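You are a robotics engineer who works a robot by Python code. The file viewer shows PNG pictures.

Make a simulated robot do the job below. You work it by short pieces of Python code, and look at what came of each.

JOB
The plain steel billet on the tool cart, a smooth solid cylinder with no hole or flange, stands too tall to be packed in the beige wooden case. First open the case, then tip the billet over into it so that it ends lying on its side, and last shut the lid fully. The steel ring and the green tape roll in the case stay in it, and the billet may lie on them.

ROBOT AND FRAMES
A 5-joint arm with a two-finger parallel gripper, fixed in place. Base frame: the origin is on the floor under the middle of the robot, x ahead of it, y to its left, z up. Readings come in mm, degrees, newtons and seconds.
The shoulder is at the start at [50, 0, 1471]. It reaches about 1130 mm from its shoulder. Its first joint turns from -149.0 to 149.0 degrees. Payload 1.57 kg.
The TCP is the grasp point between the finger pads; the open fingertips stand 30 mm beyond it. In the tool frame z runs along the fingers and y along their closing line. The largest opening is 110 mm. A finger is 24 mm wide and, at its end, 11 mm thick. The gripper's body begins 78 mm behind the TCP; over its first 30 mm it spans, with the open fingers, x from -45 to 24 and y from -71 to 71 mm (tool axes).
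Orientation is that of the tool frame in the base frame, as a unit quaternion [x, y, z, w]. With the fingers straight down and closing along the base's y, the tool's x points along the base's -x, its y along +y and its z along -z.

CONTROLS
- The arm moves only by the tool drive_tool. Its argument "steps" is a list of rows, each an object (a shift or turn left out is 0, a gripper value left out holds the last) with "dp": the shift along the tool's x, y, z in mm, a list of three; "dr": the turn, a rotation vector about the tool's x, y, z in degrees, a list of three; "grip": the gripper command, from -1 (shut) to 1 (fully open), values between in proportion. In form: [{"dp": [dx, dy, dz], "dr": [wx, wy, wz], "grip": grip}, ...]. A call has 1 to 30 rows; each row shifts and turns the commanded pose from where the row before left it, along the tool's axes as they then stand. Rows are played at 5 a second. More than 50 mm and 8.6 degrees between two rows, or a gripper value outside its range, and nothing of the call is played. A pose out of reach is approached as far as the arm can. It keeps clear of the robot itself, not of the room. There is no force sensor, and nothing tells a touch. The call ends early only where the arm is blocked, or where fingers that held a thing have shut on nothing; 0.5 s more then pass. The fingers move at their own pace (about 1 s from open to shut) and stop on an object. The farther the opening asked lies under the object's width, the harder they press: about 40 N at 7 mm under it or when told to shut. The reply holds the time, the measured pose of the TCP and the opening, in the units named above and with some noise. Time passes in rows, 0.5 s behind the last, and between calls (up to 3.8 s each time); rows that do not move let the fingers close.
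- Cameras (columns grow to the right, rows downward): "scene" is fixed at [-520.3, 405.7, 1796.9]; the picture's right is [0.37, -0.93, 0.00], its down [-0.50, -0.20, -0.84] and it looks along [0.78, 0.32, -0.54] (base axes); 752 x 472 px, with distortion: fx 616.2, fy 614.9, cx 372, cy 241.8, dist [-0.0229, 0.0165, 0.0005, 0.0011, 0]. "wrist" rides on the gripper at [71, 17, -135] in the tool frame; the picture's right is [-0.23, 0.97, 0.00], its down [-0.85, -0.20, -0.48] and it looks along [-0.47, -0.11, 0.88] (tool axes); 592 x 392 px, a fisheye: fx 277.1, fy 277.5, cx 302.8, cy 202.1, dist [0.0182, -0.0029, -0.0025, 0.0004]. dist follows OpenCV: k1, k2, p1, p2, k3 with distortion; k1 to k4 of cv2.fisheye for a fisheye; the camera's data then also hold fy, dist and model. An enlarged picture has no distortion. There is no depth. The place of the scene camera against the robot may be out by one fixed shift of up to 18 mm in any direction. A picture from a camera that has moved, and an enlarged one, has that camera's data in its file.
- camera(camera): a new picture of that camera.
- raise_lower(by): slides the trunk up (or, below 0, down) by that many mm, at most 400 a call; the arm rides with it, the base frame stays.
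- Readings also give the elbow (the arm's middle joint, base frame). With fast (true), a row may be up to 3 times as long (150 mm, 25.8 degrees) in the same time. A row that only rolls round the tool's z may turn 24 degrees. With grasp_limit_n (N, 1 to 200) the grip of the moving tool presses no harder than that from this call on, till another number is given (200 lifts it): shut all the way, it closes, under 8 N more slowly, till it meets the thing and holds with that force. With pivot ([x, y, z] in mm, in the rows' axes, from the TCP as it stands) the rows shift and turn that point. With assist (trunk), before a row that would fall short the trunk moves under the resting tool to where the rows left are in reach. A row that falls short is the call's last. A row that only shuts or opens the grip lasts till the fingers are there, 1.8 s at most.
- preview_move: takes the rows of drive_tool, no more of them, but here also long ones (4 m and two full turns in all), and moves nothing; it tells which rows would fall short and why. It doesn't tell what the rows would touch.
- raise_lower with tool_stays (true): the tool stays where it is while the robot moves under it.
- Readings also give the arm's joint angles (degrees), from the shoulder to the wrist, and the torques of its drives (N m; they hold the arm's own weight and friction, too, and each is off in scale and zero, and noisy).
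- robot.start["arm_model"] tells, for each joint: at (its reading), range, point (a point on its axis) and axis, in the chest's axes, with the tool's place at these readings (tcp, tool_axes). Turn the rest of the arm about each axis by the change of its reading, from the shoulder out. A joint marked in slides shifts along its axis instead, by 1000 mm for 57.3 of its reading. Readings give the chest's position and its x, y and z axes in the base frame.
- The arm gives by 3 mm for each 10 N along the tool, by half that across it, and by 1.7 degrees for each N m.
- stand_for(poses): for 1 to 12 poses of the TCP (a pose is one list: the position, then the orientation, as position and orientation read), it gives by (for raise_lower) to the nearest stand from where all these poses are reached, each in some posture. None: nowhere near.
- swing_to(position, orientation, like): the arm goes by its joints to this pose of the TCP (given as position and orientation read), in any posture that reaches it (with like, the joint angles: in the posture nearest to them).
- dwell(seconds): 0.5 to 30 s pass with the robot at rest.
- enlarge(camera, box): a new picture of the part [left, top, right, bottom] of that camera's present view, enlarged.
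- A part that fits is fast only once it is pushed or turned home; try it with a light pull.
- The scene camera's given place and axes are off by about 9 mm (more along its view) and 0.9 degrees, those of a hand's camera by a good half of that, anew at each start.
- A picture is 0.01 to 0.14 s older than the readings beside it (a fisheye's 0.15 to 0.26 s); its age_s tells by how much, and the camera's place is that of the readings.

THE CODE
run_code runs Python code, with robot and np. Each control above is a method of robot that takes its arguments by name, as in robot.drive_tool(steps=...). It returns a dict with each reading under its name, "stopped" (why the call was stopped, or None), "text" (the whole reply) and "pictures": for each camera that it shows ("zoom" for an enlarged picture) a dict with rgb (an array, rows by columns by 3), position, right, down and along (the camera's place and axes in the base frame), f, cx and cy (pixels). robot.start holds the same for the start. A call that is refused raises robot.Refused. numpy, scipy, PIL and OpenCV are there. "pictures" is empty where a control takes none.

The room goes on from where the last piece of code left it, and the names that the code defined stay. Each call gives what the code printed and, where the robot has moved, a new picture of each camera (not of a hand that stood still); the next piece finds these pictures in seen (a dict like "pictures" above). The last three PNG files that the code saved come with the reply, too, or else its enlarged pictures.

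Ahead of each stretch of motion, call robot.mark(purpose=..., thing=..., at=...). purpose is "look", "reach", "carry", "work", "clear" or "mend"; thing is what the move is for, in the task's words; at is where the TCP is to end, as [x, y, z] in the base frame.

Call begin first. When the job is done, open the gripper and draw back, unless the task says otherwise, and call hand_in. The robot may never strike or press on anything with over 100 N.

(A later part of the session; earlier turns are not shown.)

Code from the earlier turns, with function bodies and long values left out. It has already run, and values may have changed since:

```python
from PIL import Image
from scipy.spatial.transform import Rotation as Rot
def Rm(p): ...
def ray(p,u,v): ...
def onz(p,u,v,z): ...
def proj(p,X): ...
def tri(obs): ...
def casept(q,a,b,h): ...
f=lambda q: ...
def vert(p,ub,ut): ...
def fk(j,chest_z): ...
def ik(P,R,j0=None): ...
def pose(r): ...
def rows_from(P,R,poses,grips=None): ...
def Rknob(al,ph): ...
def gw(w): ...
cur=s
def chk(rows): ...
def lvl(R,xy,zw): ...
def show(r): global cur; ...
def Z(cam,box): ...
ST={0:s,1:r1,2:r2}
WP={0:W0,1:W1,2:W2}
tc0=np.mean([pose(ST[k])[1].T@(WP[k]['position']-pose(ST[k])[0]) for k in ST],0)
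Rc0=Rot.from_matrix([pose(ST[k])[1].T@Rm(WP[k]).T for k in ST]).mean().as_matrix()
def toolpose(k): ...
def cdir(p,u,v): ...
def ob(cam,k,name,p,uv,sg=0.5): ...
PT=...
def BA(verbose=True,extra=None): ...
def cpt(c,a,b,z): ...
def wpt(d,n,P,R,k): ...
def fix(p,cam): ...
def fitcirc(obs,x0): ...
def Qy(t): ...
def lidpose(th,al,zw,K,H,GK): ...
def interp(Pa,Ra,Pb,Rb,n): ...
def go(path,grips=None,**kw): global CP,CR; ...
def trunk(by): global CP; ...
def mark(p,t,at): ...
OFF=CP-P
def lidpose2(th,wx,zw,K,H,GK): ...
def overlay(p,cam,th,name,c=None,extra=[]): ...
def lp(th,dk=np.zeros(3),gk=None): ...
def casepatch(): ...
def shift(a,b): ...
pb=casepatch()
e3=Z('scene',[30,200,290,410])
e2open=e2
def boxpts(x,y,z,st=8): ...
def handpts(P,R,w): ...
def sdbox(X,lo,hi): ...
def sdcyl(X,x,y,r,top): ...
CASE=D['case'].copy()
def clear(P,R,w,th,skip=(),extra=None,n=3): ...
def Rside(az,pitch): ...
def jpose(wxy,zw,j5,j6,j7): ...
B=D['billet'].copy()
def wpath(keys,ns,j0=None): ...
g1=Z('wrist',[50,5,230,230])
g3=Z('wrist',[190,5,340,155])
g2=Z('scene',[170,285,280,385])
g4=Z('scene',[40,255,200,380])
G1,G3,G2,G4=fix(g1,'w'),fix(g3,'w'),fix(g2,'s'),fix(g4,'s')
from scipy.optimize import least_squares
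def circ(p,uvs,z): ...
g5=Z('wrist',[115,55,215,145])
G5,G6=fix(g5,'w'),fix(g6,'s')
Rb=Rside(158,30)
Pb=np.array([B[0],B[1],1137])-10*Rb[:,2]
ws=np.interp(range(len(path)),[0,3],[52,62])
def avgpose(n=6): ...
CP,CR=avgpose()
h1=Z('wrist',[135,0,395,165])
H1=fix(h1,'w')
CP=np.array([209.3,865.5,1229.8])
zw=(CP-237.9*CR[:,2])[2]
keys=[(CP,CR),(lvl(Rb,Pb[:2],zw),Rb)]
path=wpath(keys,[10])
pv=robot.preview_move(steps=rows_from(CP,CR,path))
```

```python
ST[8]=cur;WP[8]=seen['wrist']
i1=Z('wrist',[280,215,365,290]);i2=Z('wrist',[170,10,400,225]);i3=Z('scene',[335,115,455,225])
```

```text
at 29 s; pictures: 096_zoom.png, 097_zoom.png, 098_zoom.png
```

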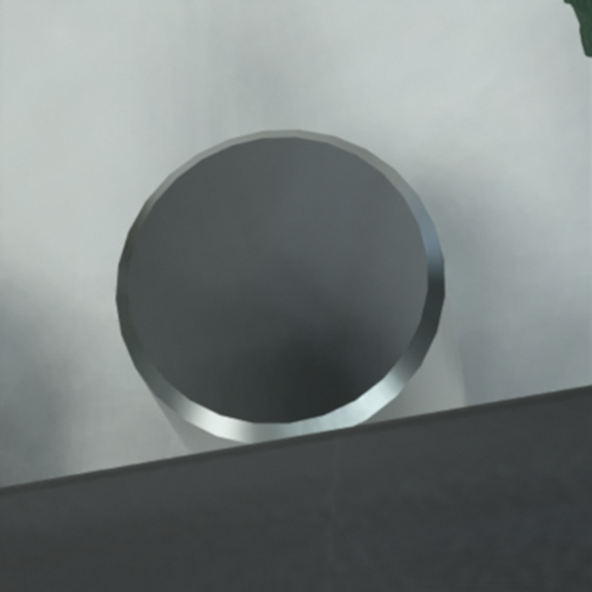

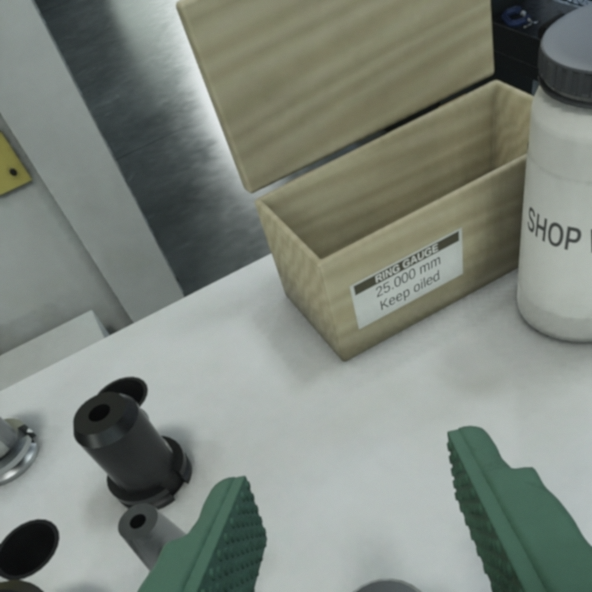

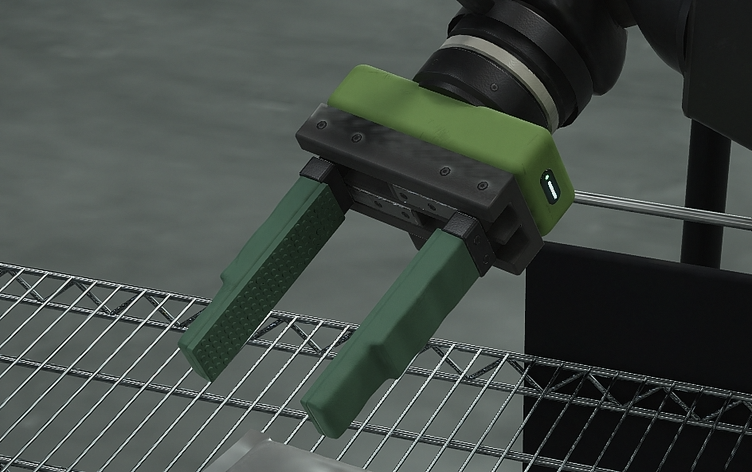

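```python
for i,uv in enumerate([(322,124),(357,138),(445,171),(483,185)]): ob('s',8,('screw',i),i3,uv,.4)
ob('s',8,('tip',1,1),i3,(193,355),1.);ob('s',8,('tip',-1,1),i3,(211,381),1.)
ob('w',8,('pt','billet'),i1,(278,279),.4);ob('w',8,('pt','blk1'),i2,(99,412),.8);ob('w',8,('pt','cone'),i2,(137.5,521),.7)
PT.update(ring=[57,944,1110],tape=[57,1043,1111],floor=[5,1090,1095])
ob('w',7,('pt','ring'),h1,(288,338.5),.5);ob('w',6,('pt','ring'),g5,(339.5,328.5),.4)
ob('w',7,('pt','tape'),h1,(408,288.5),.5);ob('w',6,('pt','tape'),g3,(269,360),.5)
ob('w',7,('pt','floor'),h1,(408,227),1);ob('w',6,('pt','floor'),g3,(319,193),1)
for cam,k,p,kk,uv in [('w',6,g1,(0,0,1),(215,288)),('w',6,g1,(1,0,1),(352,583)),('w',6,g3,(1,1,1),(508,529)),('w',6,g3,(0,1,1),(522,156)),
  ('w',7,h1,(0,0,1),(53,182)),('w',7,h1,(1,0,1),(224,416)),('w',7,h1,(1,1,1),(563,260)),('w',7,h1,(0,1,1),(458,99)),('w',7,h1,(1,0,0),(224,494)),
  ('w',8,i2,(0,0,1),(255,201)),('w',8,i2,(1,0,1),(320,263)),('w',8,i2,(0,1,1),(497,79)),('w',8,i2,(1,0,0),(344,361)),
  ('s',6,g2,(1,0,1),(537,141)),('s',6,g2,(0,0,1),(338,364)),('s',6,g4,(1,1,1),(454,108)),('s',6,g2,(1,0,0),(563,340)),('s',6,g4,(0,1,0),(321,420)),('s',6,pb,(0,0,0),(302,422))]:
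    ob(cam,k,('case2',)+kk,p,uv,1.)
_wpt=wpt
def wpt(d,n,P,R,k):
    if n[0]=='case2':
        c=np.r_[d['case2'],d['case'][3:]];return cpt(c,n[1]*c[3],n[2]*c[4],[0,c[6],c[5]][n[3]])
    return _wpt(d,n,P,R,k)
EX={'case2':([-1.5,862,0],[30]*3)}
D=BA(True,EX);P,R=D['T'][8];print(P,CP)
I1=fix(i1,'w');print('billet dia',circ(I1,[(116,295),(445,285),(280,129),(260,443),(170,178),(400,392)],D['billet'][2]-2))
print('shift',D['billet']-(P+10*R[:,2]),R.T@(np.r_[D['billet'][:2],P[2]-5]-P))
```

```text
st [-14.68, -9.88, 7.95] +- [1.5 2.3 2.3]
sr [0.33, -0.26, 0.44] +- [0.1 0.1 0. ]
wt [1.02, -3.42, 4.57] +- [0.5 0.2 0.7]
wr [0.51, 0.22, -0.13] +- [0.1 0.1 0.1]
screw [23.66, 45.91, 25.17, -88.8] +- [0.4 0.1 0.1 0.7]
tip [11.36, 0.89, 28.45] +- [0.3 0.2 0.7]
case [-4.08, 860.21, 0.04, 117.61, 237.49, 110.8, 92.09, 1085.73] +- [0.6 0.6 0.1 0.4 0.7 0.7 0.6 0.9]
knob [123.47, 977.63, 1189.53] +- [0.5 0.8 1.2]
billet [375.09, 764.34, 1190.79] +- [0.6 0.5 0.8]
knurl [350.06, 679.55, 1181.13] +- [0.9 0.6 1.2]
cone [239.97, 679.77, 1171.22] +- [0.7 0.6 0.8]
blk2 [349.58, 570.17, 1164.65] +- [1.  0.7 1.1]
blk1 [129.3, 679.94, 1163.89] +- [0.9 0.7 0.9]
ring [56.33, 942.74, 1112.24] +- [0.7 0.9 1.4]
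tape [56.0, 1042.64, 1112.36] +- [0.7 1.5 1.5]
floor [4.47, 1088.1, 1098.59] +- [1.4 2.9 2.7]
case2 [-2.66, 860.87, 0.06] +- [0.7 0.7 0.1]
cost 50.38687348940365 [(('w', 3, ('case', 0, 0, 2)), 1.8), (('w', 4, ('pt', 'knob')), 0.8), (('s', 8, ('tip', 1, 1)), 1.8)]
[ 384.1  763.2 1282.6] [ 382.9  761.7 1282.4]
billet dia [374.5 764.9  21. ]
shift [ -1.   -2.1 -86.8] [ 0.1 -2.3 10.1]
at 29 s; pictures: none, as the robot has not moved
```

```python
trunk(-139.5)
j1=Z('scene',[320,190,470,320]);j2=Z('wrist',[180,90,420,290])
```

```text
time_s: 30.8
position: [384.7, 763.2, 1144.0]
orientation: [0.166, 0.85, 0.094, -0.492]
width: 61.9
joint angles: [-52.5, 0.0, 0.0, 19.8, 59.1, -103.5, 82.3]
joint torques: [-0.46, -0.07, 0.03, 0.44, 1.09, -0.11, 0.0]
elbow: [515.2, 604.9, 1261.5]
trunk travel left (down, up): [-757.0, 213.0]
chest position: [0.2, 0.6, 1261.2]
chest axes: [[1.0, 0.0, 0.0002], [0.0, 1.0, 0.0], [-0.0002, 0.0, 1.0]]
err [1.8 1.5 1.1] [0.1 0.1 0.2] None
at 31 s; pictures: scene, wrist, 100_zoom.png, 101_zoom.png
```

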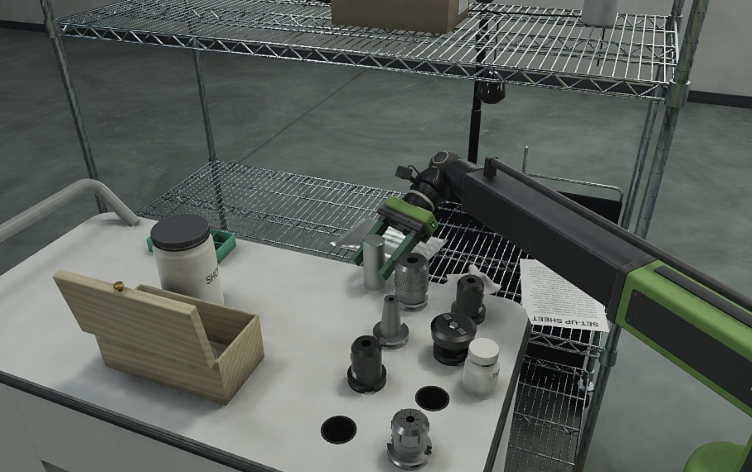

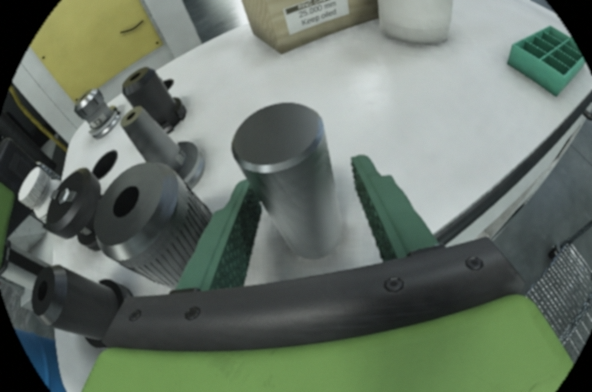

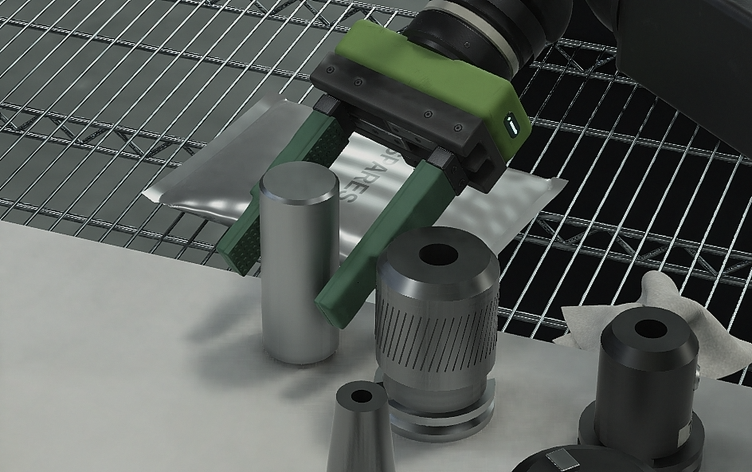

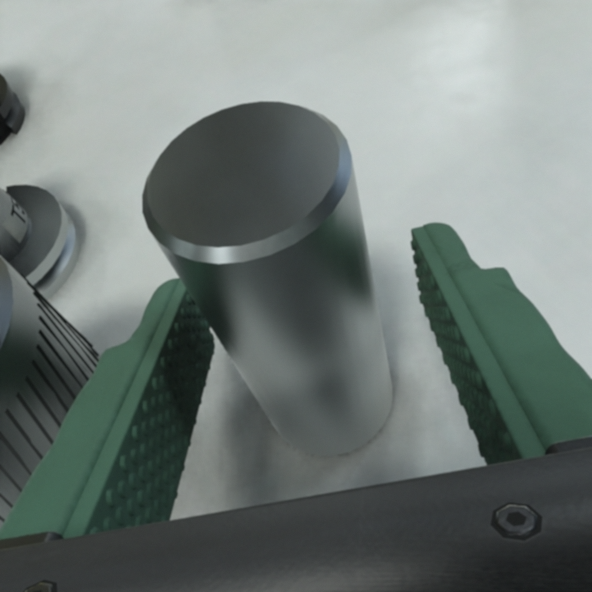

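```python
ST[9]=cur;WP[9]=seen['wrist'];P,R=toolpose(9)
J2=fix(j2,'w');cc=circ(J2,[(142,203),(353,163),(265,101),(218,264),(300,241),(175,140),(325,118)],1188.8);print(cc)
off=R.T@(np.r_[cc[:2],1138]-P);print('billet centre in tool',off)
assert abs(off[1])<4
Pn=CP+CR[:,1]*off[1]
r=go([(Pn,CR),(Pn,CR),(Pn,CR)],[gw(54),-1,-1],grasp_limit_n=200)
if 37<r['width']<44:
    GRASP=pose(r);k0=Z('wrist',[180,90,420,290])
    mark('carry','steel billet',[58,988,1143])
    trunk(200)
    k1=Z('wrist',[180,90,420,290])
```

```text
[373.8 764.6  21.4]
billet centre in tool [ 0.8 -2.8 12.9]
time_s: 31.9
position: [384.9, 760.6, 1143.2]
orientation: [0.167, 0.85, 0.094, -0.49]
width: 41.6
joint angles: [-52.5, 0.0, 0.0, 19.6, 59.1, -103.4, 82.3]
joint torques: [-0.31, -0.07, 0.04, -0.67, 0.74, -0.29, 0.0]
elbow: [516.8, 606.7, 1261.5]
joints allow a turn about the tool's z of: [90.0, -90.0]
trunk travel left (down, up): [-757.0, 213.0]
chest position: [0.2, 0.6, 1261.2]
chest axes: [[1.0, 0.0, 0.0001], [0.0, 1.0, 0.0], [-0.0001, 0.0, 1.0]]
err [3.1 1.5 0.3] [ 0.  -0.1  0.2] None
time_s: 34.8
position: [384.5, 762.9, 1342.1]
orientation: [0.167, 0.85, 0.094, -0.491]
width: 41.6
joint angles: [-52.5, 0.0, 0.0, 19.6, 59.1, -103.4, 82.3]
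joint torques: [0.52, -0.08, 0.02, -0.03, 3.59, -0.61, 0.04]
elbow: [516.2, 603.9, 1462.0]
trunk travel left (down, up): [-957.0, 13.0]
chest position: [-0.4, 1.6, 1462.3]
chest axes: [[1.0, 0.0, -0.0004], [0.0, 1.0, -0.001], [0.0004, 0.001, 1.0]]
err [ 2.7  3.8 -0.8] [ 0.  -0.   0.3] None
at 35 s; pictures: scene, wrist, 104_zoom.png, 106_zoom.png
```

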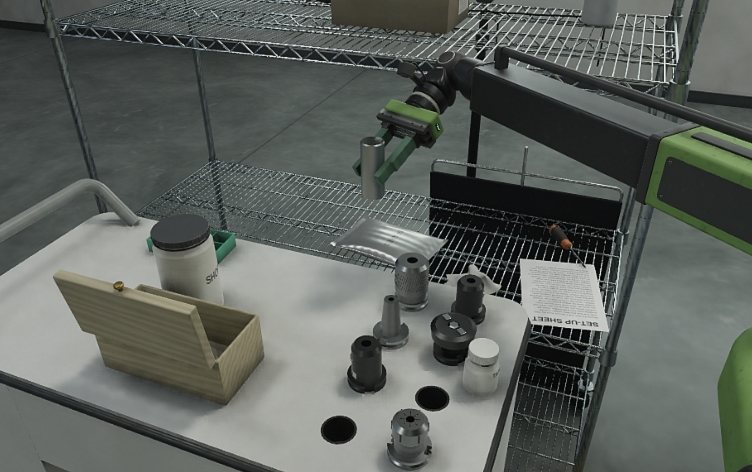

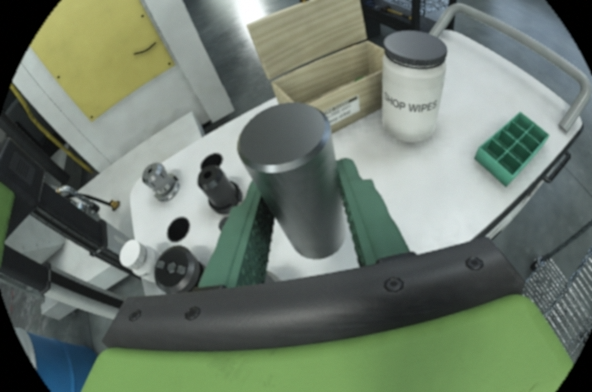

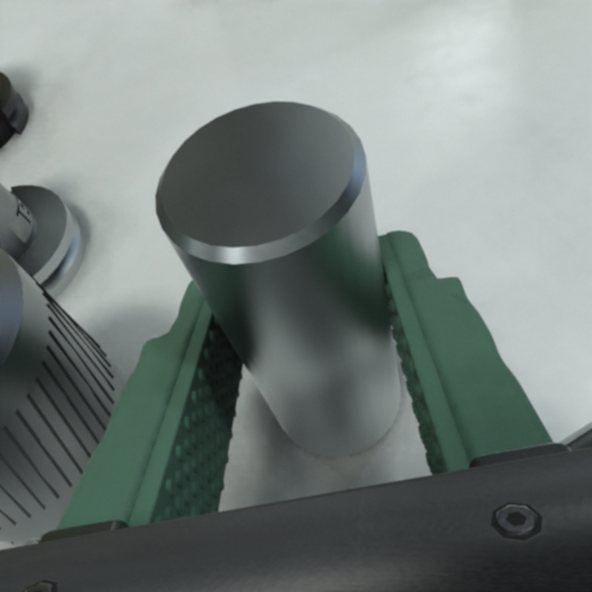

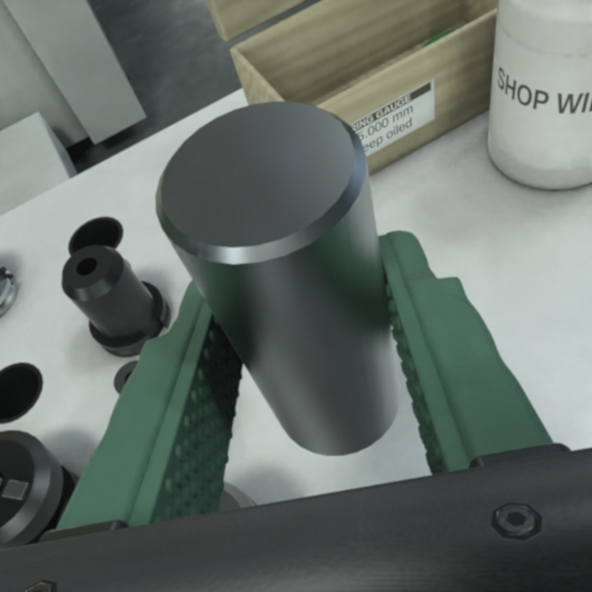

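```python
CASE=np.r_[D['case2'],D['case'][3:]];CASE[0]=-2.
BC=np.array([0.8,0,12.5]);tb=np.array([np.cos(np.radians(30)),0,-.5])
e1_=np.array([0,1.,0]);e2_=np.cross(tb,e1_)
LOAD=np.array([BC+tb*l+21*(np.cos(a)*e1_+np.sin(a)*e2_) for l in np.linspace(-53,53,12) for a in np.linspace(0,6.28,20)])
Rp=Rot.from_rotvec([0,3,0],degrees=True).as_matrix()@Rknob(0,30);print(Rp@tb)
Cb=np.array([56.5,992,1133.]);Pp=Cb-Rp@BC;print(Pp,ik(Pp,Rp),clear(Pp,Rp,52,97,('billet',),LOAD,6))
OFF=np.array([-2.,-2,0])
zw=(CP-237.9*CR[:,2])[2];print(zw)
keys=[(CP,CR),jpose((300,760),zw,30,-78,42),(lvl(Rp,(Pp+OFF)[:2],zw),Rp)]
dense=[keys[0]]+wpath(keys,[100,100])
n=22;tt=np.linspace(0,1,n+1)[1:];ss=0.45*tt+0.55*(3*tt**2-2*tt**3)
path=[dense[int(round(x*200))] for x in ss]
for P,R in path: print(P,round(np.degrees(np.arccos((R@tb)[2]))),clear(P,R,42,97,('billet',),LOAD,2))
print(chk(rows_from(CP,CR,path)));print(robot.preview_move(steps=rows_from(CP,CR,path))['text'])
```

```text
[-0.8 -0.2  0.5]
[  57.9  985.8 1143.8] (array([-88.8,   0. ,   0. ,  19.9,   3.7, -60.1,  88.6]), array([  68.7,  866.8, 1349.6]), np.float64(866.9485351963098)) [(-9, 'cam', 'lid'), (-4, 'load', 'front'), (-3, 'load', 'back'), (4, 'load', 'cart'), (13, 'fing', 'cart'), (17, 'load', 'lid')]
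1461.816576573517
[ 370.   763.6 1336.9] 4 [(64, 'wrist', 'shelf'), (105, 'load', 'knurl')]
[ 356.3  768.7 1330. ] 9 [(83, 'wrist', 'shelf'), (100, 'load', 'knurl')]
[ 341.1  774.6 1322.2] 14 [(98, 'load', 'knurl'), (104, 'wrist', 'shelf')]
[ 324.7  781.  1313.7] 20 [(99, 'load', 'knurl'), (115, 'fing', 'knurl')]
[ 307.2  788.1 1304.7] 26 [(104, 'load', 'knurl'), (114, 'fing', 'knurl')]
[ 289.1  796.  1295.5] 31 [(113, 'load', 'knurl'), (115, 'fing', 'knurl')]
[ 272.1  803.9 1287.1] 36 [(117, 'fing', 'cone'), (118, 'fing', 'knurl')]
[ 254.4  812.8 1278.9] 41 [(117, 'fing', 'cone'), (126, 'fing', 'knurl')]
[ 237.7  822.2 1271.7] 46 [(120, 'fing', 'cone'), (124, 'load', 'cart')]
[ 221.7  831.9 1265.7] 50 [(108, 'load', 'front'), (108, 'load', 'near')]
[ 204.8  843.2 1260.2] 53 [(90, 'load', 'front'), (90, 'load', 'near')]
[ 188.3  855.5 1256. ] 56 [(75, 'load', 'front'), (75, 'load', 'near')]
[ 173.3  867.9 1253.1] 59 [(62, 'fing', 'front'), (62, 'fing', 'near')]
[ 158.3  881.4 1251.2] 60 [(49, 'fing', 'front'), (49, 'fing', 'near')]
[ 142.9  896.  1250.2] 62 [(38, 'fing', 'front'), (39, 'fing', 'near')]
[ 128.6  910.3 1249.9] 63 [(32, 'fing', 'front'), (36, 'load', 'front')]
[ 113.7  925.3 1250.4] 63 [(30, 'load', 'front'), (31, 'fing', 'front')]
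[  99.7  939.5 1251.3] 64 [(24, 'load', 'front'), (26, 'load', 'jar')]
[  86.8  952.6 1252.4] 63 [(21, 'load', 'front'), (25, 'load', 'jar')]
[  75.1  964.5 1253.7] 63 [(22, 'load', 'front'), (26, 'load', 'jar')]
[  64.7  974.9 1254.9] 62 [(19, 'load', 'lid'), (25, 'load', 'front')]
[  55.9  983.8 1256.1] 61 [(10, 'load', 'lid'), (29, 'load', 'front')]
(np.float64(21.828558824790992), np.float64(6.795733222866655))
every row is in reach
at 35 s; pictures: scene, wrist
```

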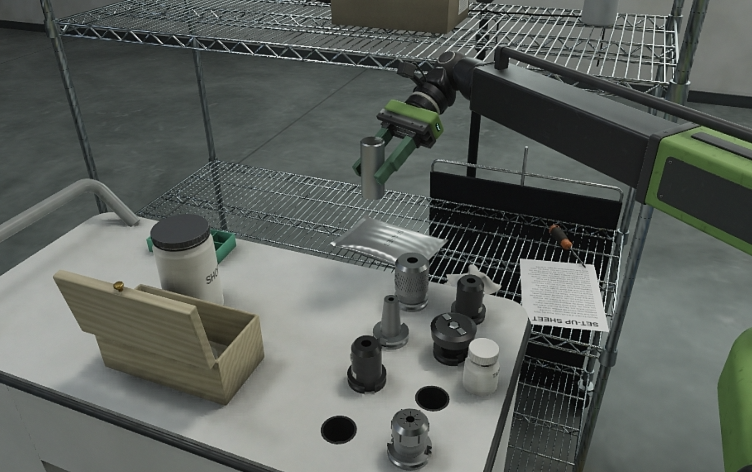

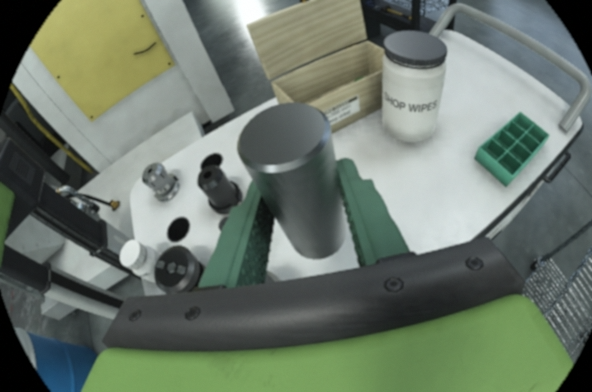

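```python
a=np.radians(30);x=np.array([0,-np.cos(a),-np.sin(a)]);z=np.array([0,np.sin(a),-np.cos(a)])
Rp=Rot.from_rotvec([0,3,0],degrees=True).as_matrix()@np.array([x,np.cross(z,x),z]).T;print(Rp@tb)
Pp=Cb-Rp@BC;print(Pp,ik(Pp,Rp),clear(Pp,Rp,52,97,('billet',),LOAD,6))
keys=[(CP,CR),jpose((300,760),zw,30,-78,42),(lvl(Rp,(Pp+OFF)[:2],zw),Rp)]
dense=[keys[0]]+wpath(keys,[100,100])
path=[dense[int(round(x*200))] for x in ss]
cl=[clear(P,R,42,97,('billet',),LOAD,2) for P,R in path]
for (P,R),c_ in zip(path,cl): print(P,round(np.degrees(np.arccos((R@tb)[2]))),c_)
ck=chk(rows_from(CP,CR,path));print(ck);pv=robot.preview_move(steps=rows_from(CP,CR,path));print(pv['text'])
if 'would fall' not in pv['text'] and min(c_[0][0] for c_ in cl)>20 and ck[1]<8.6 and abs((Rp@tb)[1])>.99:
    mark('carry','steel billet',Pp)
    go(path)
```

```text
[ 0. -1.  0.]
[  57.1  986.4 1144.2] (array([-88.8,   0. ,   0. ,  19.9,   3.7, -60.1,  -1.3]), array([  67.9,  867.4, 1350. ]), np.float64(867.6249104249296)) [(6, 'fing', 'front'), (7, 'body', 'lid'), (8, 'fing', 'back'), (18, 'fing', 'lid'), (19, 'body', 'front'), (25, 'body', 'back')]
[ 370.   763.6 1336.9] 3 [(64, 'wrist', 'shelf'), (104, 'load', 'knurl')]
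[ 356.3  768.7 1330. ] 6 [(83, 'wrist', 'shelf'), (100, 'load', 'knurl')]
[ 341.2  774.5 1322.2] 9 [(96, 'load', 'knurl'), (104, 'wrist', 'shelf')]
[ 324.7  780.9 1313.7] 14 [(96, 'load', 'knurl'), (117, 'fing', 'knurl')]
[ 307.3  788.1 1304.7] 19 [(99, 'load', 'knurl'), (117, 'fing', 'knurl')]
[ 289.1  795.9 1295.5] 24 [(106, 'load', 'knurl'), (118, 'fing', 'knurl')]
[ 272.1  803.8 1287.1] 30 [(115, 'fing', 'cone'), (116, 'load', 'knurl')]
[ 254.5  812.8 1278.9] 36 [(116, 'fing', 'cone'), (127, 'fing', 'knurl')]
[ 237.8  822.1 1271.7] 41 [(121, 'fing', 'cone'), (123, 'load', 'cart')]
[ 221.7  831.9 1265.7] 47 [(107, 'load', 'front'), (107, 'load', 'near')]
[ 204.8  843.2 1260.2] 53 [(90, 'load', 'front'), (90, 'load', 'near')]
[ 188.3  855.5 1256. ] 59 [(75, 'load', 'front'), (75, 'load', 'near')]
[ 173.3  868.  1253.1] 64 [(63, 'load', 'front'), (63, 'load', 'near')]
[ 158.1  881.5 1251.2] 69 [(52, 'load', 'front'), (54, 'fing', 'front')]
[ 142.7  896.2 1250.1] 74 [(43, 'load', 'front'), (45, 'fing', 'front')]
[ 128.3  910.5 1249.9] 78 [(37, 'load', 'front'), (37, 'load', 'jar')]
[ 113.3  925.7 1250.4] 81 [(29, 'load', 'jar'), (33, 'load', 'front')]
[  99.3  940.  1251.3] 84 [(25, 'load', 'jar'), (35, 'fing', 'front')]
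[  86.3  953.2 1252.4] 86 [(27, 'load', 'jar'), (37, 'fing', 'front')]
[  74.5  965.1 1253.7] 88 [(35, 'load', 'jar'), (40, 'fing', 'front')]
[  64.   975.6 1254.9] 89 [(33, 'body', 'lid'), (36, 'fing', 'lid')]
[  55.1  984.4 1256.1] 90 [(26, 'body', 'lid'), (28, 'fing', 'lid')]
(np.float64(21.820212757595105), np.float64(8.24708397527126))
every row is in reach
time_s: 39.7
position: [56.9, 987.1, 1255.8]
orientation: [-0.677, 0.689, 0.2, 0.164]
width: 41.6
joint angles: [-88.8, 0.0, 0.0, 19.9, 3.6, -60.1, -1.2]
joint torques: [0.37, -0.09, 0.06, -0.19, 0.32, 2.12, -0.03]
elbow: [65.5, 764.6, 1465.0]
joints allow a turn about the tool's z of: [170.0, -170.0]
trunk travel left (down, up): [-957.0, 13.0]
chest position: [0.2, 1.8, 1464.1]
chest axes: [[1.0, 0.0, 0.0001], [0.0, 1.0, -0.001], [-0.0001, 0.001, 1.0]]
err [ 1.8  2.7 -0.3] [0.  0.2 0.2] None
at 40 s; pictures: scene, wrist
```

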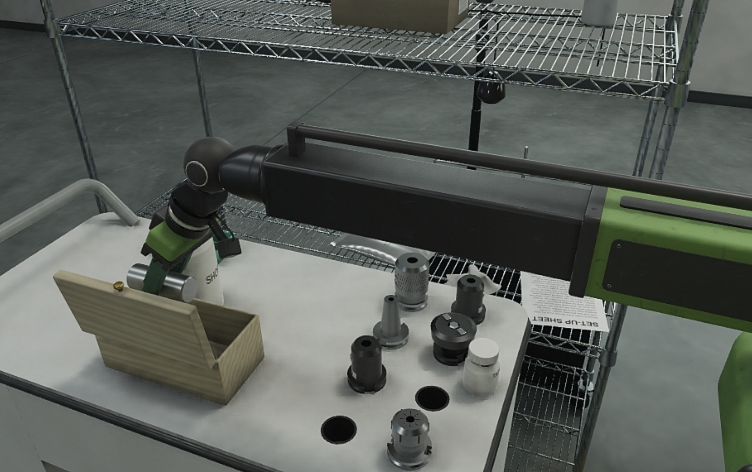

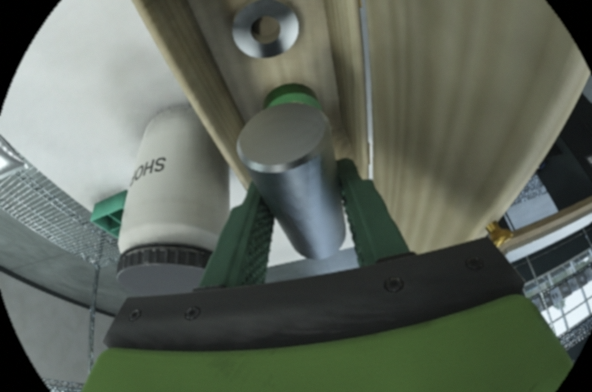

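```python
ST[10]=cur;WP[10]=seen['wrist']
l1=Z('wrist',[215,0,345,125]);l2=Z('scene',[100,200,260,320])
P,R=toolpose(10);print(P,R@tb)
ex=[(P+R@(BC+tb*53*s_+21*(np.cos(a)*e1_+np.sin(a)*e2_)),P+R@(BC+tb*53*s_+21*(np.cos(a+.4)*e1_+np.sin(a+.4)*e2_))) for s_ in (1,-1) for a in np.arange(0,6.3,.4)]
overlay(WP[10],'w',97,'o1.png',CASE,ex);overlay(l2,'s',97,'o2.png',CASE,ex);Image.fromarray(l1['rgb']).save('o3.png')
```

```text
[  59.6  985.5 1256.6] [-0. -1.  0.]
at 40 s; pictures: o1.png, o2.png, o3.png
```

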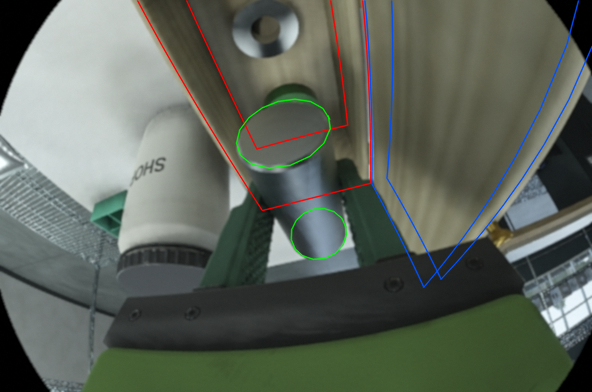

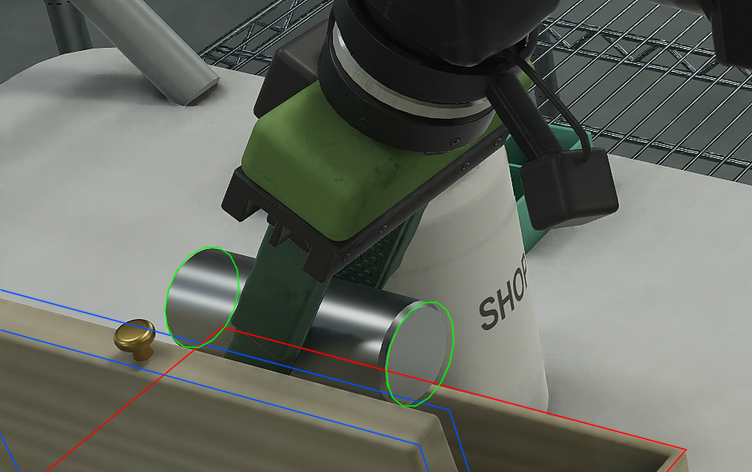

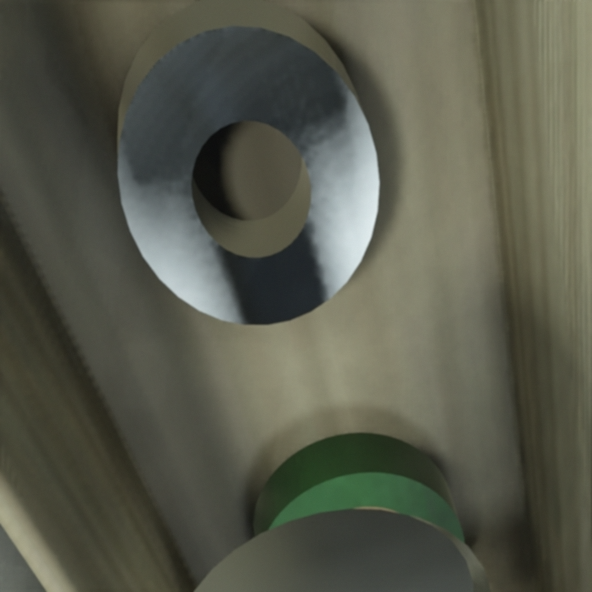

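```python
L1=fix(l1,'w')
print('ring',tri([(L1,251.5,189),(fix(h1,'w'),288,338.5),(fix(g5,'w'),339.5,328.5)]))
for z in (1106,1109,1112): print(z,circ(L1,[(191,187),(311,190),(249,121),(254,258)],z))
r=trunk(-112)
m1=Z('wrist',[170,30,430,290]);m2=Z('scene',[90,215,280,380])
```

```text
ring (array([  57.5,  940.9, 1116. ]), [np.float64(1.4263109397363318), np.float64(1.2280811534563312), np.float64(0.9198206563208714)])
1106 [ 59.3 946.4  12.7]
1109 [ 59.1 945.2  12.5]
1112 [ 59.  944.1  12.4]
time_s: 41.5
position: [58.2, 987.5, 1145.1]
orientation: [-0.676, 0.69, 0.2, 0.165]
width: 41.6
joint angles: [-88.8, 0.0, 0.0, 19.9, 3.7, -60.1, -1.2]
joint torques: [0.42, -0.09, 0.0, 0.16, 0.29, 1.97, -0.02]
elbow: [64.3, 768.9, 1352.5]
trunk travel left (down, up): [-845.0, 125.0]
chest position: [-0.4, 1.3, 1352.2]
chest axes: [[1.0, 0.0, 0.0001], [0.0, 1.0, -0.0011], [-0.0001, 0.0011, 1.0]]
err [3.1 3.1 1. ] [0.2 0.1 0.3] None
at 41 s; pictures: scene, wrist, 116_zoom.png, 117_zoom.png
```

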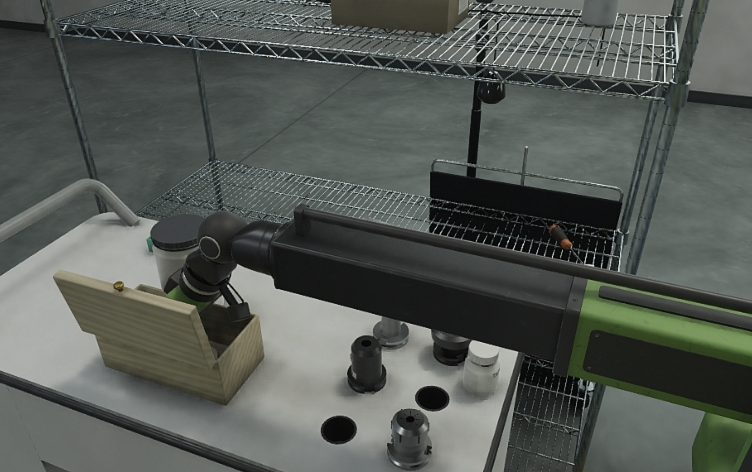

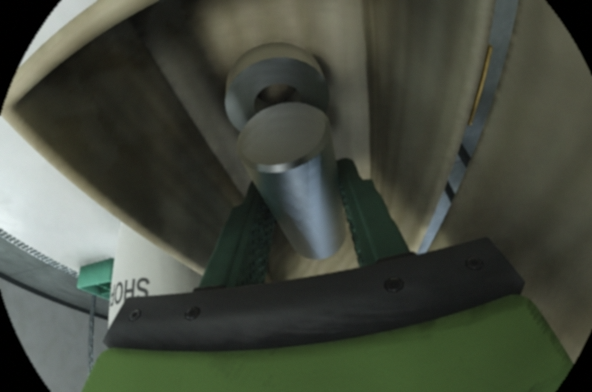

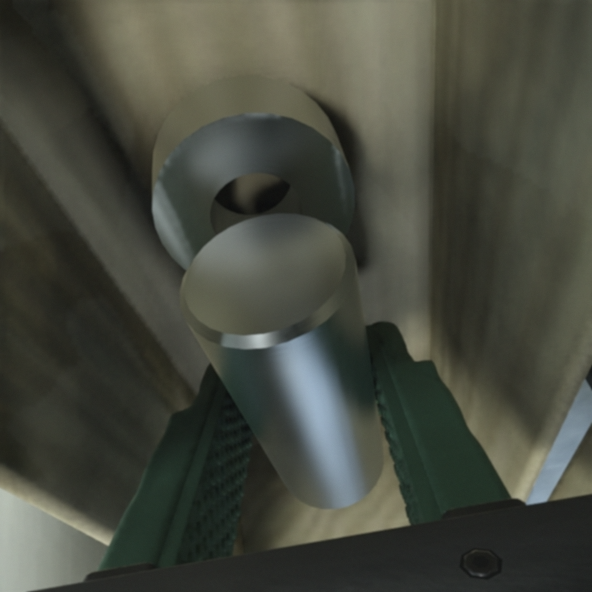

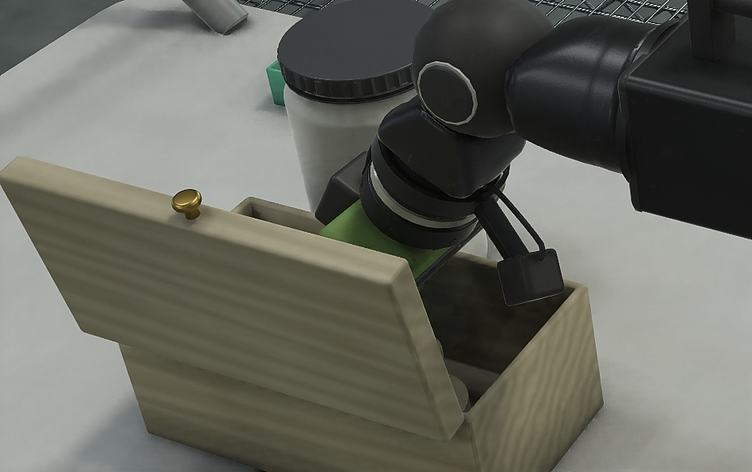

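```python
ST[11]=cur;WP[11]=seen['wrist'];M1=fix(m1,'w');P,R=toolpose(11);print('billet bottom',(P+R@BC)[2]-21)
for z in (1106,1109,1112): print(z,circ(M1,[(152,207),(175,148),(250,113),(320,135),(352,195),(170,255)],z),circ(L1,[(118,165),(248,26),(380,185),(260,325),(155,65),(345,280)],z))
r=trunk(-3)
```

```text
billet bottom 1110.9669292047317
1106 [ 58.2 945.9  26.5] [ 59.1 946.2  27.4]
1109 [ 58.  943.7  25.8] [ 59.  945.1  27. ]
1112 [ 57.7 941.5  25.2] [ 58.9 943.9  26.7]
time_s: 42.1
position: [56.9, 986.7, 1140.7]
orientation: [-0.677, 0.689, 0.2, 0.164]
width: 41.6
joint angles: [-88.8, 0.0, 0.0, 19.9, 3.6, -60.1, -1.2]
joint torques: [-0.35, -0.04, -0.02, 0.03, 0.24, 2.06, 0.02]
elbow: [68.8, 768.5, 1350.8]
trunk travel left (down, up): [-842.0, 128.0]
chest position: [0.2, 0.9, 1350.1]
chest axes: [[1.0, 0.0, 0.0002], [0.0, 1.0, -0.0012], [-0.0002, 0.0012, 1.0]]
err [ 1.8  2.3 -0.4] [0.  0.2 0.2] None
at 42 s; pictures: scene, wrist
```

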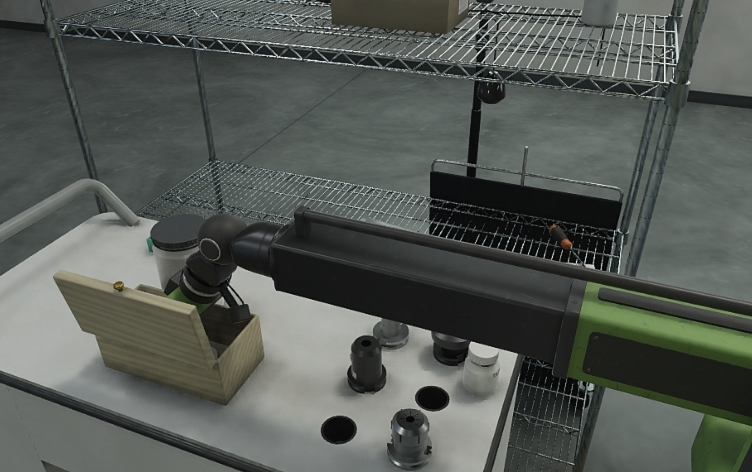

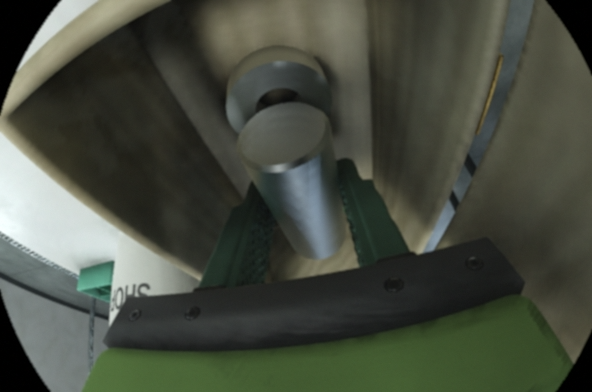

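```python
r=trunk(-4)
m3=Z('wrist',[170,30,430,290])
```

```text
time_s: 42.8
position: [57.3, 986.5, 1140.2]
orientation: [-0.675, 0.688, 0.205, 0.17]
width: 41.6
joint angles: [-88.8, 0.0, 0.0, 19.7, 3.7, -59.3, -1.3]
joint torques: [1.1, -0.1, 0.0, -2.82, -0.08, -0.6, 0.05]
elbow: [64.4, 766.1, 1345.6]
trunk travel left (down, up): [-838.0, 132.0]
chest position: [0.5, -0.7, 1345.7]
chest axes: [[1.0, 0.0, 0.0003], [0.0, 1.0, -0.0003], [-0.0003, 0.0003, 1.0]]
err [2.2 2.1 3.1] [ 0.1 -0.8  0.2] None
at 43 s; pictures: scene, wrist, 122_zoom.png
```

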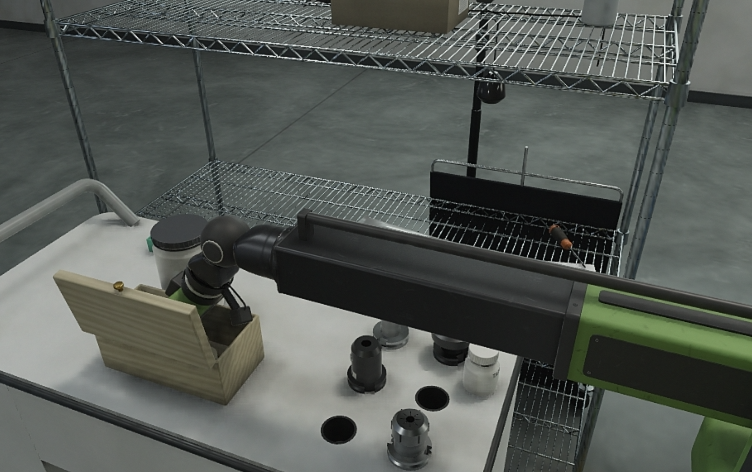

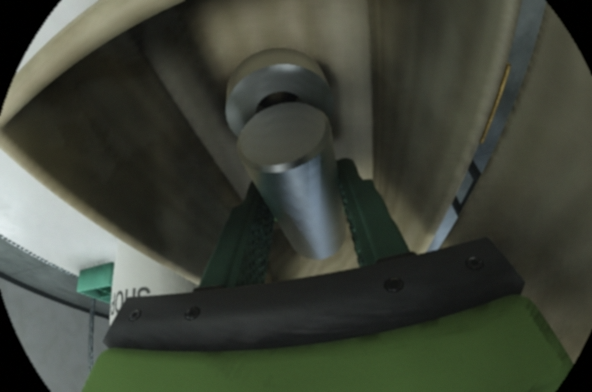

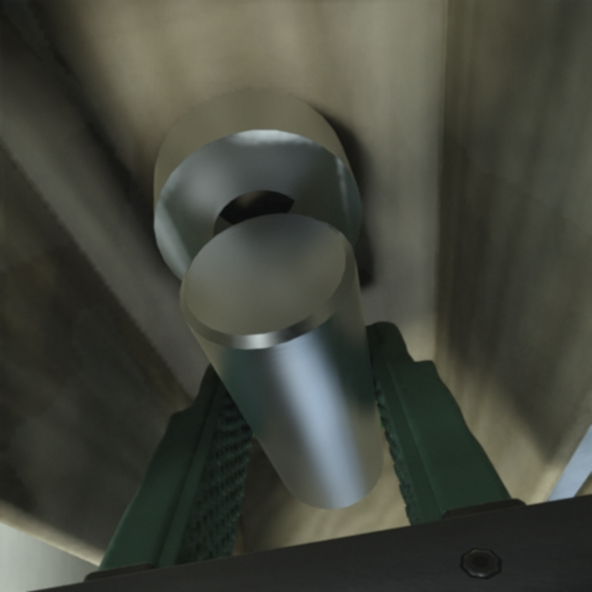

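```python
mark('clear','steel billet',CP+[0,0,120])
go([(CP,CR)]*3,[gw(45),gw(51),gw(51)])
m4=Z('wrist',[170,30,430,290])
```

```text
time_s: 43.5
position: [57.4, 984.9, 1136.2]
orientation: [-0.676, 0.69, 0.201, 0.163]
width: 51.3
joint angles: [-88.8, 0.0, 0.0, 19.9, 3.8, -60.2, -1.2]
joint torques: [0.27, -0.05, 0.04, 0.28, 0.14, 0.52, 0.01]
elbow: [67.2, 766.3, 1341.2]
joints allow a turn about the tool's z of: [170.0, -170.0]
trunk travel left (down, up): [-838.0, 132.0]
chest position: [-0.2, -0.4, 1343.5]
chest axes: [[1.0, 0.0, 0.0002], [0.0, 1.0, 0.0], [-0.0002, 0.0, 1.0]]
err [ 2.3  0.5 -0.9] [-0.1  0.2  0.4] None
at 44 s; pictures: scene, wrist, 125_zoom.png
```

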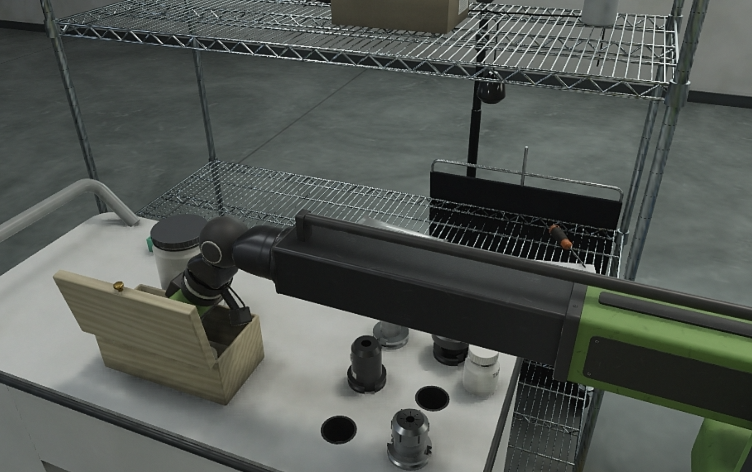

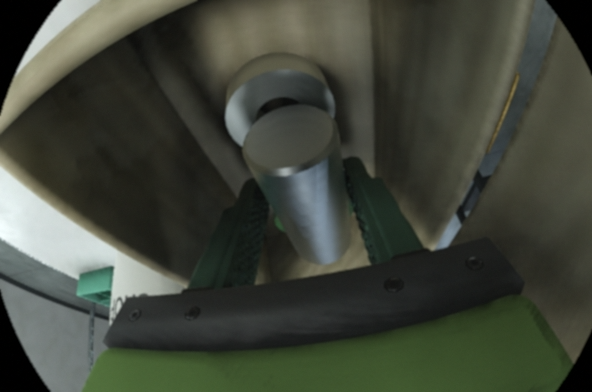

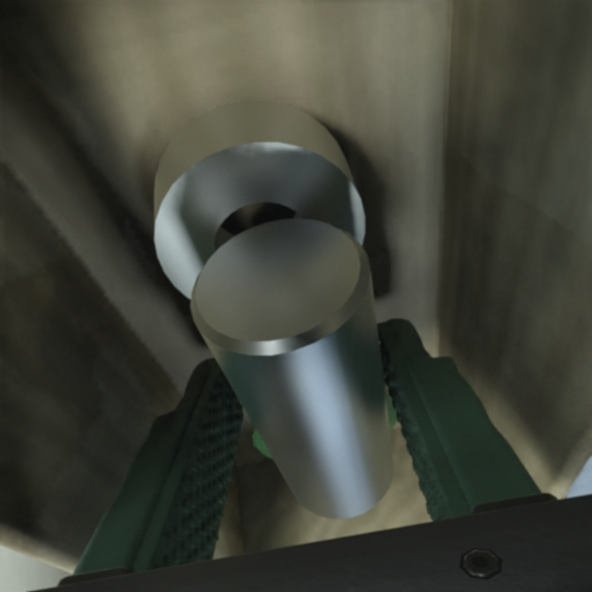

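```python
m5=Z('wrist',[170,30,430,290])
def tooldir(p,u,v):
    d=D['Rw']@cdir(p,u,v);return tc0+D['wt'],d
def endc(p,uv,l):
    o,d=tooldir(p,*uv);t=np.dot(BC+tb*l-o,tb)/np.dot(d,tb);return o+d*t
print(endc(m3,(267,275),53),endc(m4,(278,280),53),endc(m3,(333,508),-53),endc(m4,(342,518),-53))
m6=Z('wrist',[300,140,400,270])
```

```text
[ 45.3   0.6 -16.5] [ 44.1   2.9 -18.5] [-55.6  -2.2  20.8] [-57.9   0.6  16.9]
at 44 s; pictures: 127_zoom.png, 128_zoom.png
```

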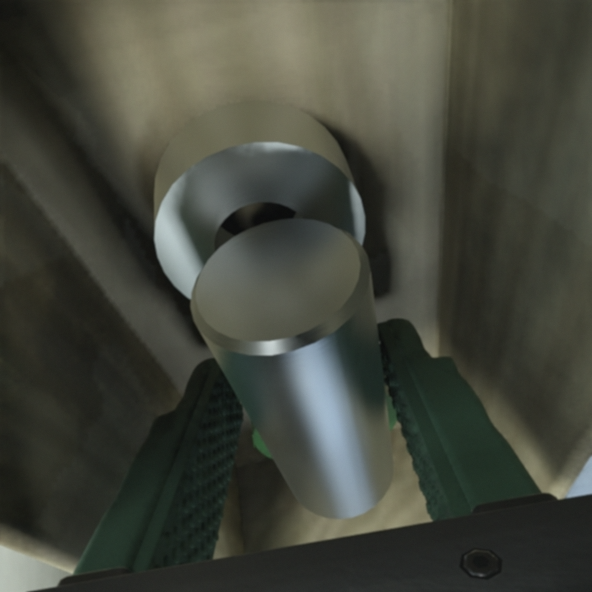

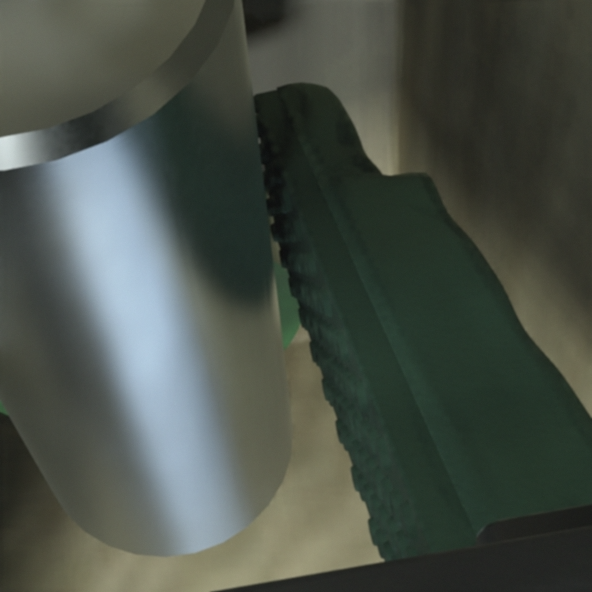

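```python
mark('clear','steel billet',CP+[0,0,60])
trunk(60)
G2,G4=fix(g2,'s'),fix(g4,'s')
print('knob then/now',onz(fix(e3,'s'),285,189,1302),onz(G4,372,114,1302),onz(fix(m2,'s'),187,201,1302))
print('knob tri',tri([(G4,372,114),(fix(e2open,'w'),220,362),(fix(WP[10],'w'),503,237)]),tri([(G4,372,114),(fix(e2open,'w'),220,362)]))
c=np.r_[D['case2'],D['case'][3:]]
def lidp(q,a,b,z):
    v=Qy(q[0])@np.array([a-q[1],0,z-q[2]]);return cpt(c,v[0]+q[1],b,v[2]+q[2])
kx=D['knob'][0]-D['case'][0];kz=D['knob'][2]-c[7]
ol=[(G4,(c[3],c[4],c[5]),(119,82)),(G4,(c[3],c[4],c[6]+1),(150,54)),(G4,(0,c[4],c[5]),(233,288)),(G4,(c[3],0,c[5]),(641,223)),(G4,(c[3],0,c[6]+1),(662,190)),(G4,(0,0,c[5]),(714,433)),(G4,(0,0,c[6]+1),(740,397)),(G4,(kx,c[4]/2,kz),(372,114)),
 (fix(h1,'w'),(0,0,c[6]+1),(44,165)),(fix(h1,'w'),(0,c[4],c[6]+1),(459,87)),(fix(g3,'w'),(0,c[4],c[6]+1),(536,148)),(fix(i2,'w'),(0,0,c[6]+1),(249,194)),(fix(i2,'w'),(c[3],0,c[6]+1),(181,1))]
def f(q):
    out=[]
    for p,k,uv in ol:
        o,d=ray(p,*uv);out.append(np.cross(lidp(q,*k)-o,d))
    return np.concatenate(out)
o=least_squares(f,[99,-1,93]);print(o.x,np.linalg.norm(o.fun.reshape(-1,3),axis=1));ql=o.x
print('knob open',lidp(ql,kx,c[4]/2,kz),'closed',lidp([0,*ql[1:]],kx,c[4]/2,kz))
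```

```text
time_s: 44.9
position: [56.8, 986.0, 1195.7]
orientation: [-0.677, 0.689, 0.199, 0.164]
width: 51.3
joint angles: [-88.8, 0.0, 0.0, 19.9, 3.6, -60.3, -1.1]
joint torques: [-0.15, -0.06, 0.03, -0.23, 0.1, 0.64, 0.02]
elbow: [67.4, 767.0, 1404.1]
trunk travel left (down, up): [-898.0, 72.0]
chest position: [-0.2, 0.5, 1402.7]
chest axes: [[1.0, 0.0, 0.0002], [0.0, 1.0, -0.0002], [-0.0002, 0.0002, 1.0]]
err [ 1.7  1.6 -1.4] [0.1 0.2 0.2] None
knob then/now [ -26.8  986.  1302. ] [ -28.7  984.7 1302. ] [ -28.9  984.5 1302. ]
knob tri (array([ -32. ,  979.5, 1305.8]), [np.float64(0.8839018328100983), np.float64(1.6780171188408557), np.float64(1.2266601341411567)]) (array([ -30.9,  981.5, 1305.3]), [np.float64(0.7730242670906466), np.float64(0.7730242670908121)])
[98.5 -2.8 93.5] [0.6 1.5 1.  2.4 0.8 0.5 1.  1.5 3.1 1.5 2.2 1.6 1.9]
knob open [ -34.9  979.6 1306.6] closed [ 124.8  979.7 1189.5]
at 45 s; pictures: scene, wrist
```

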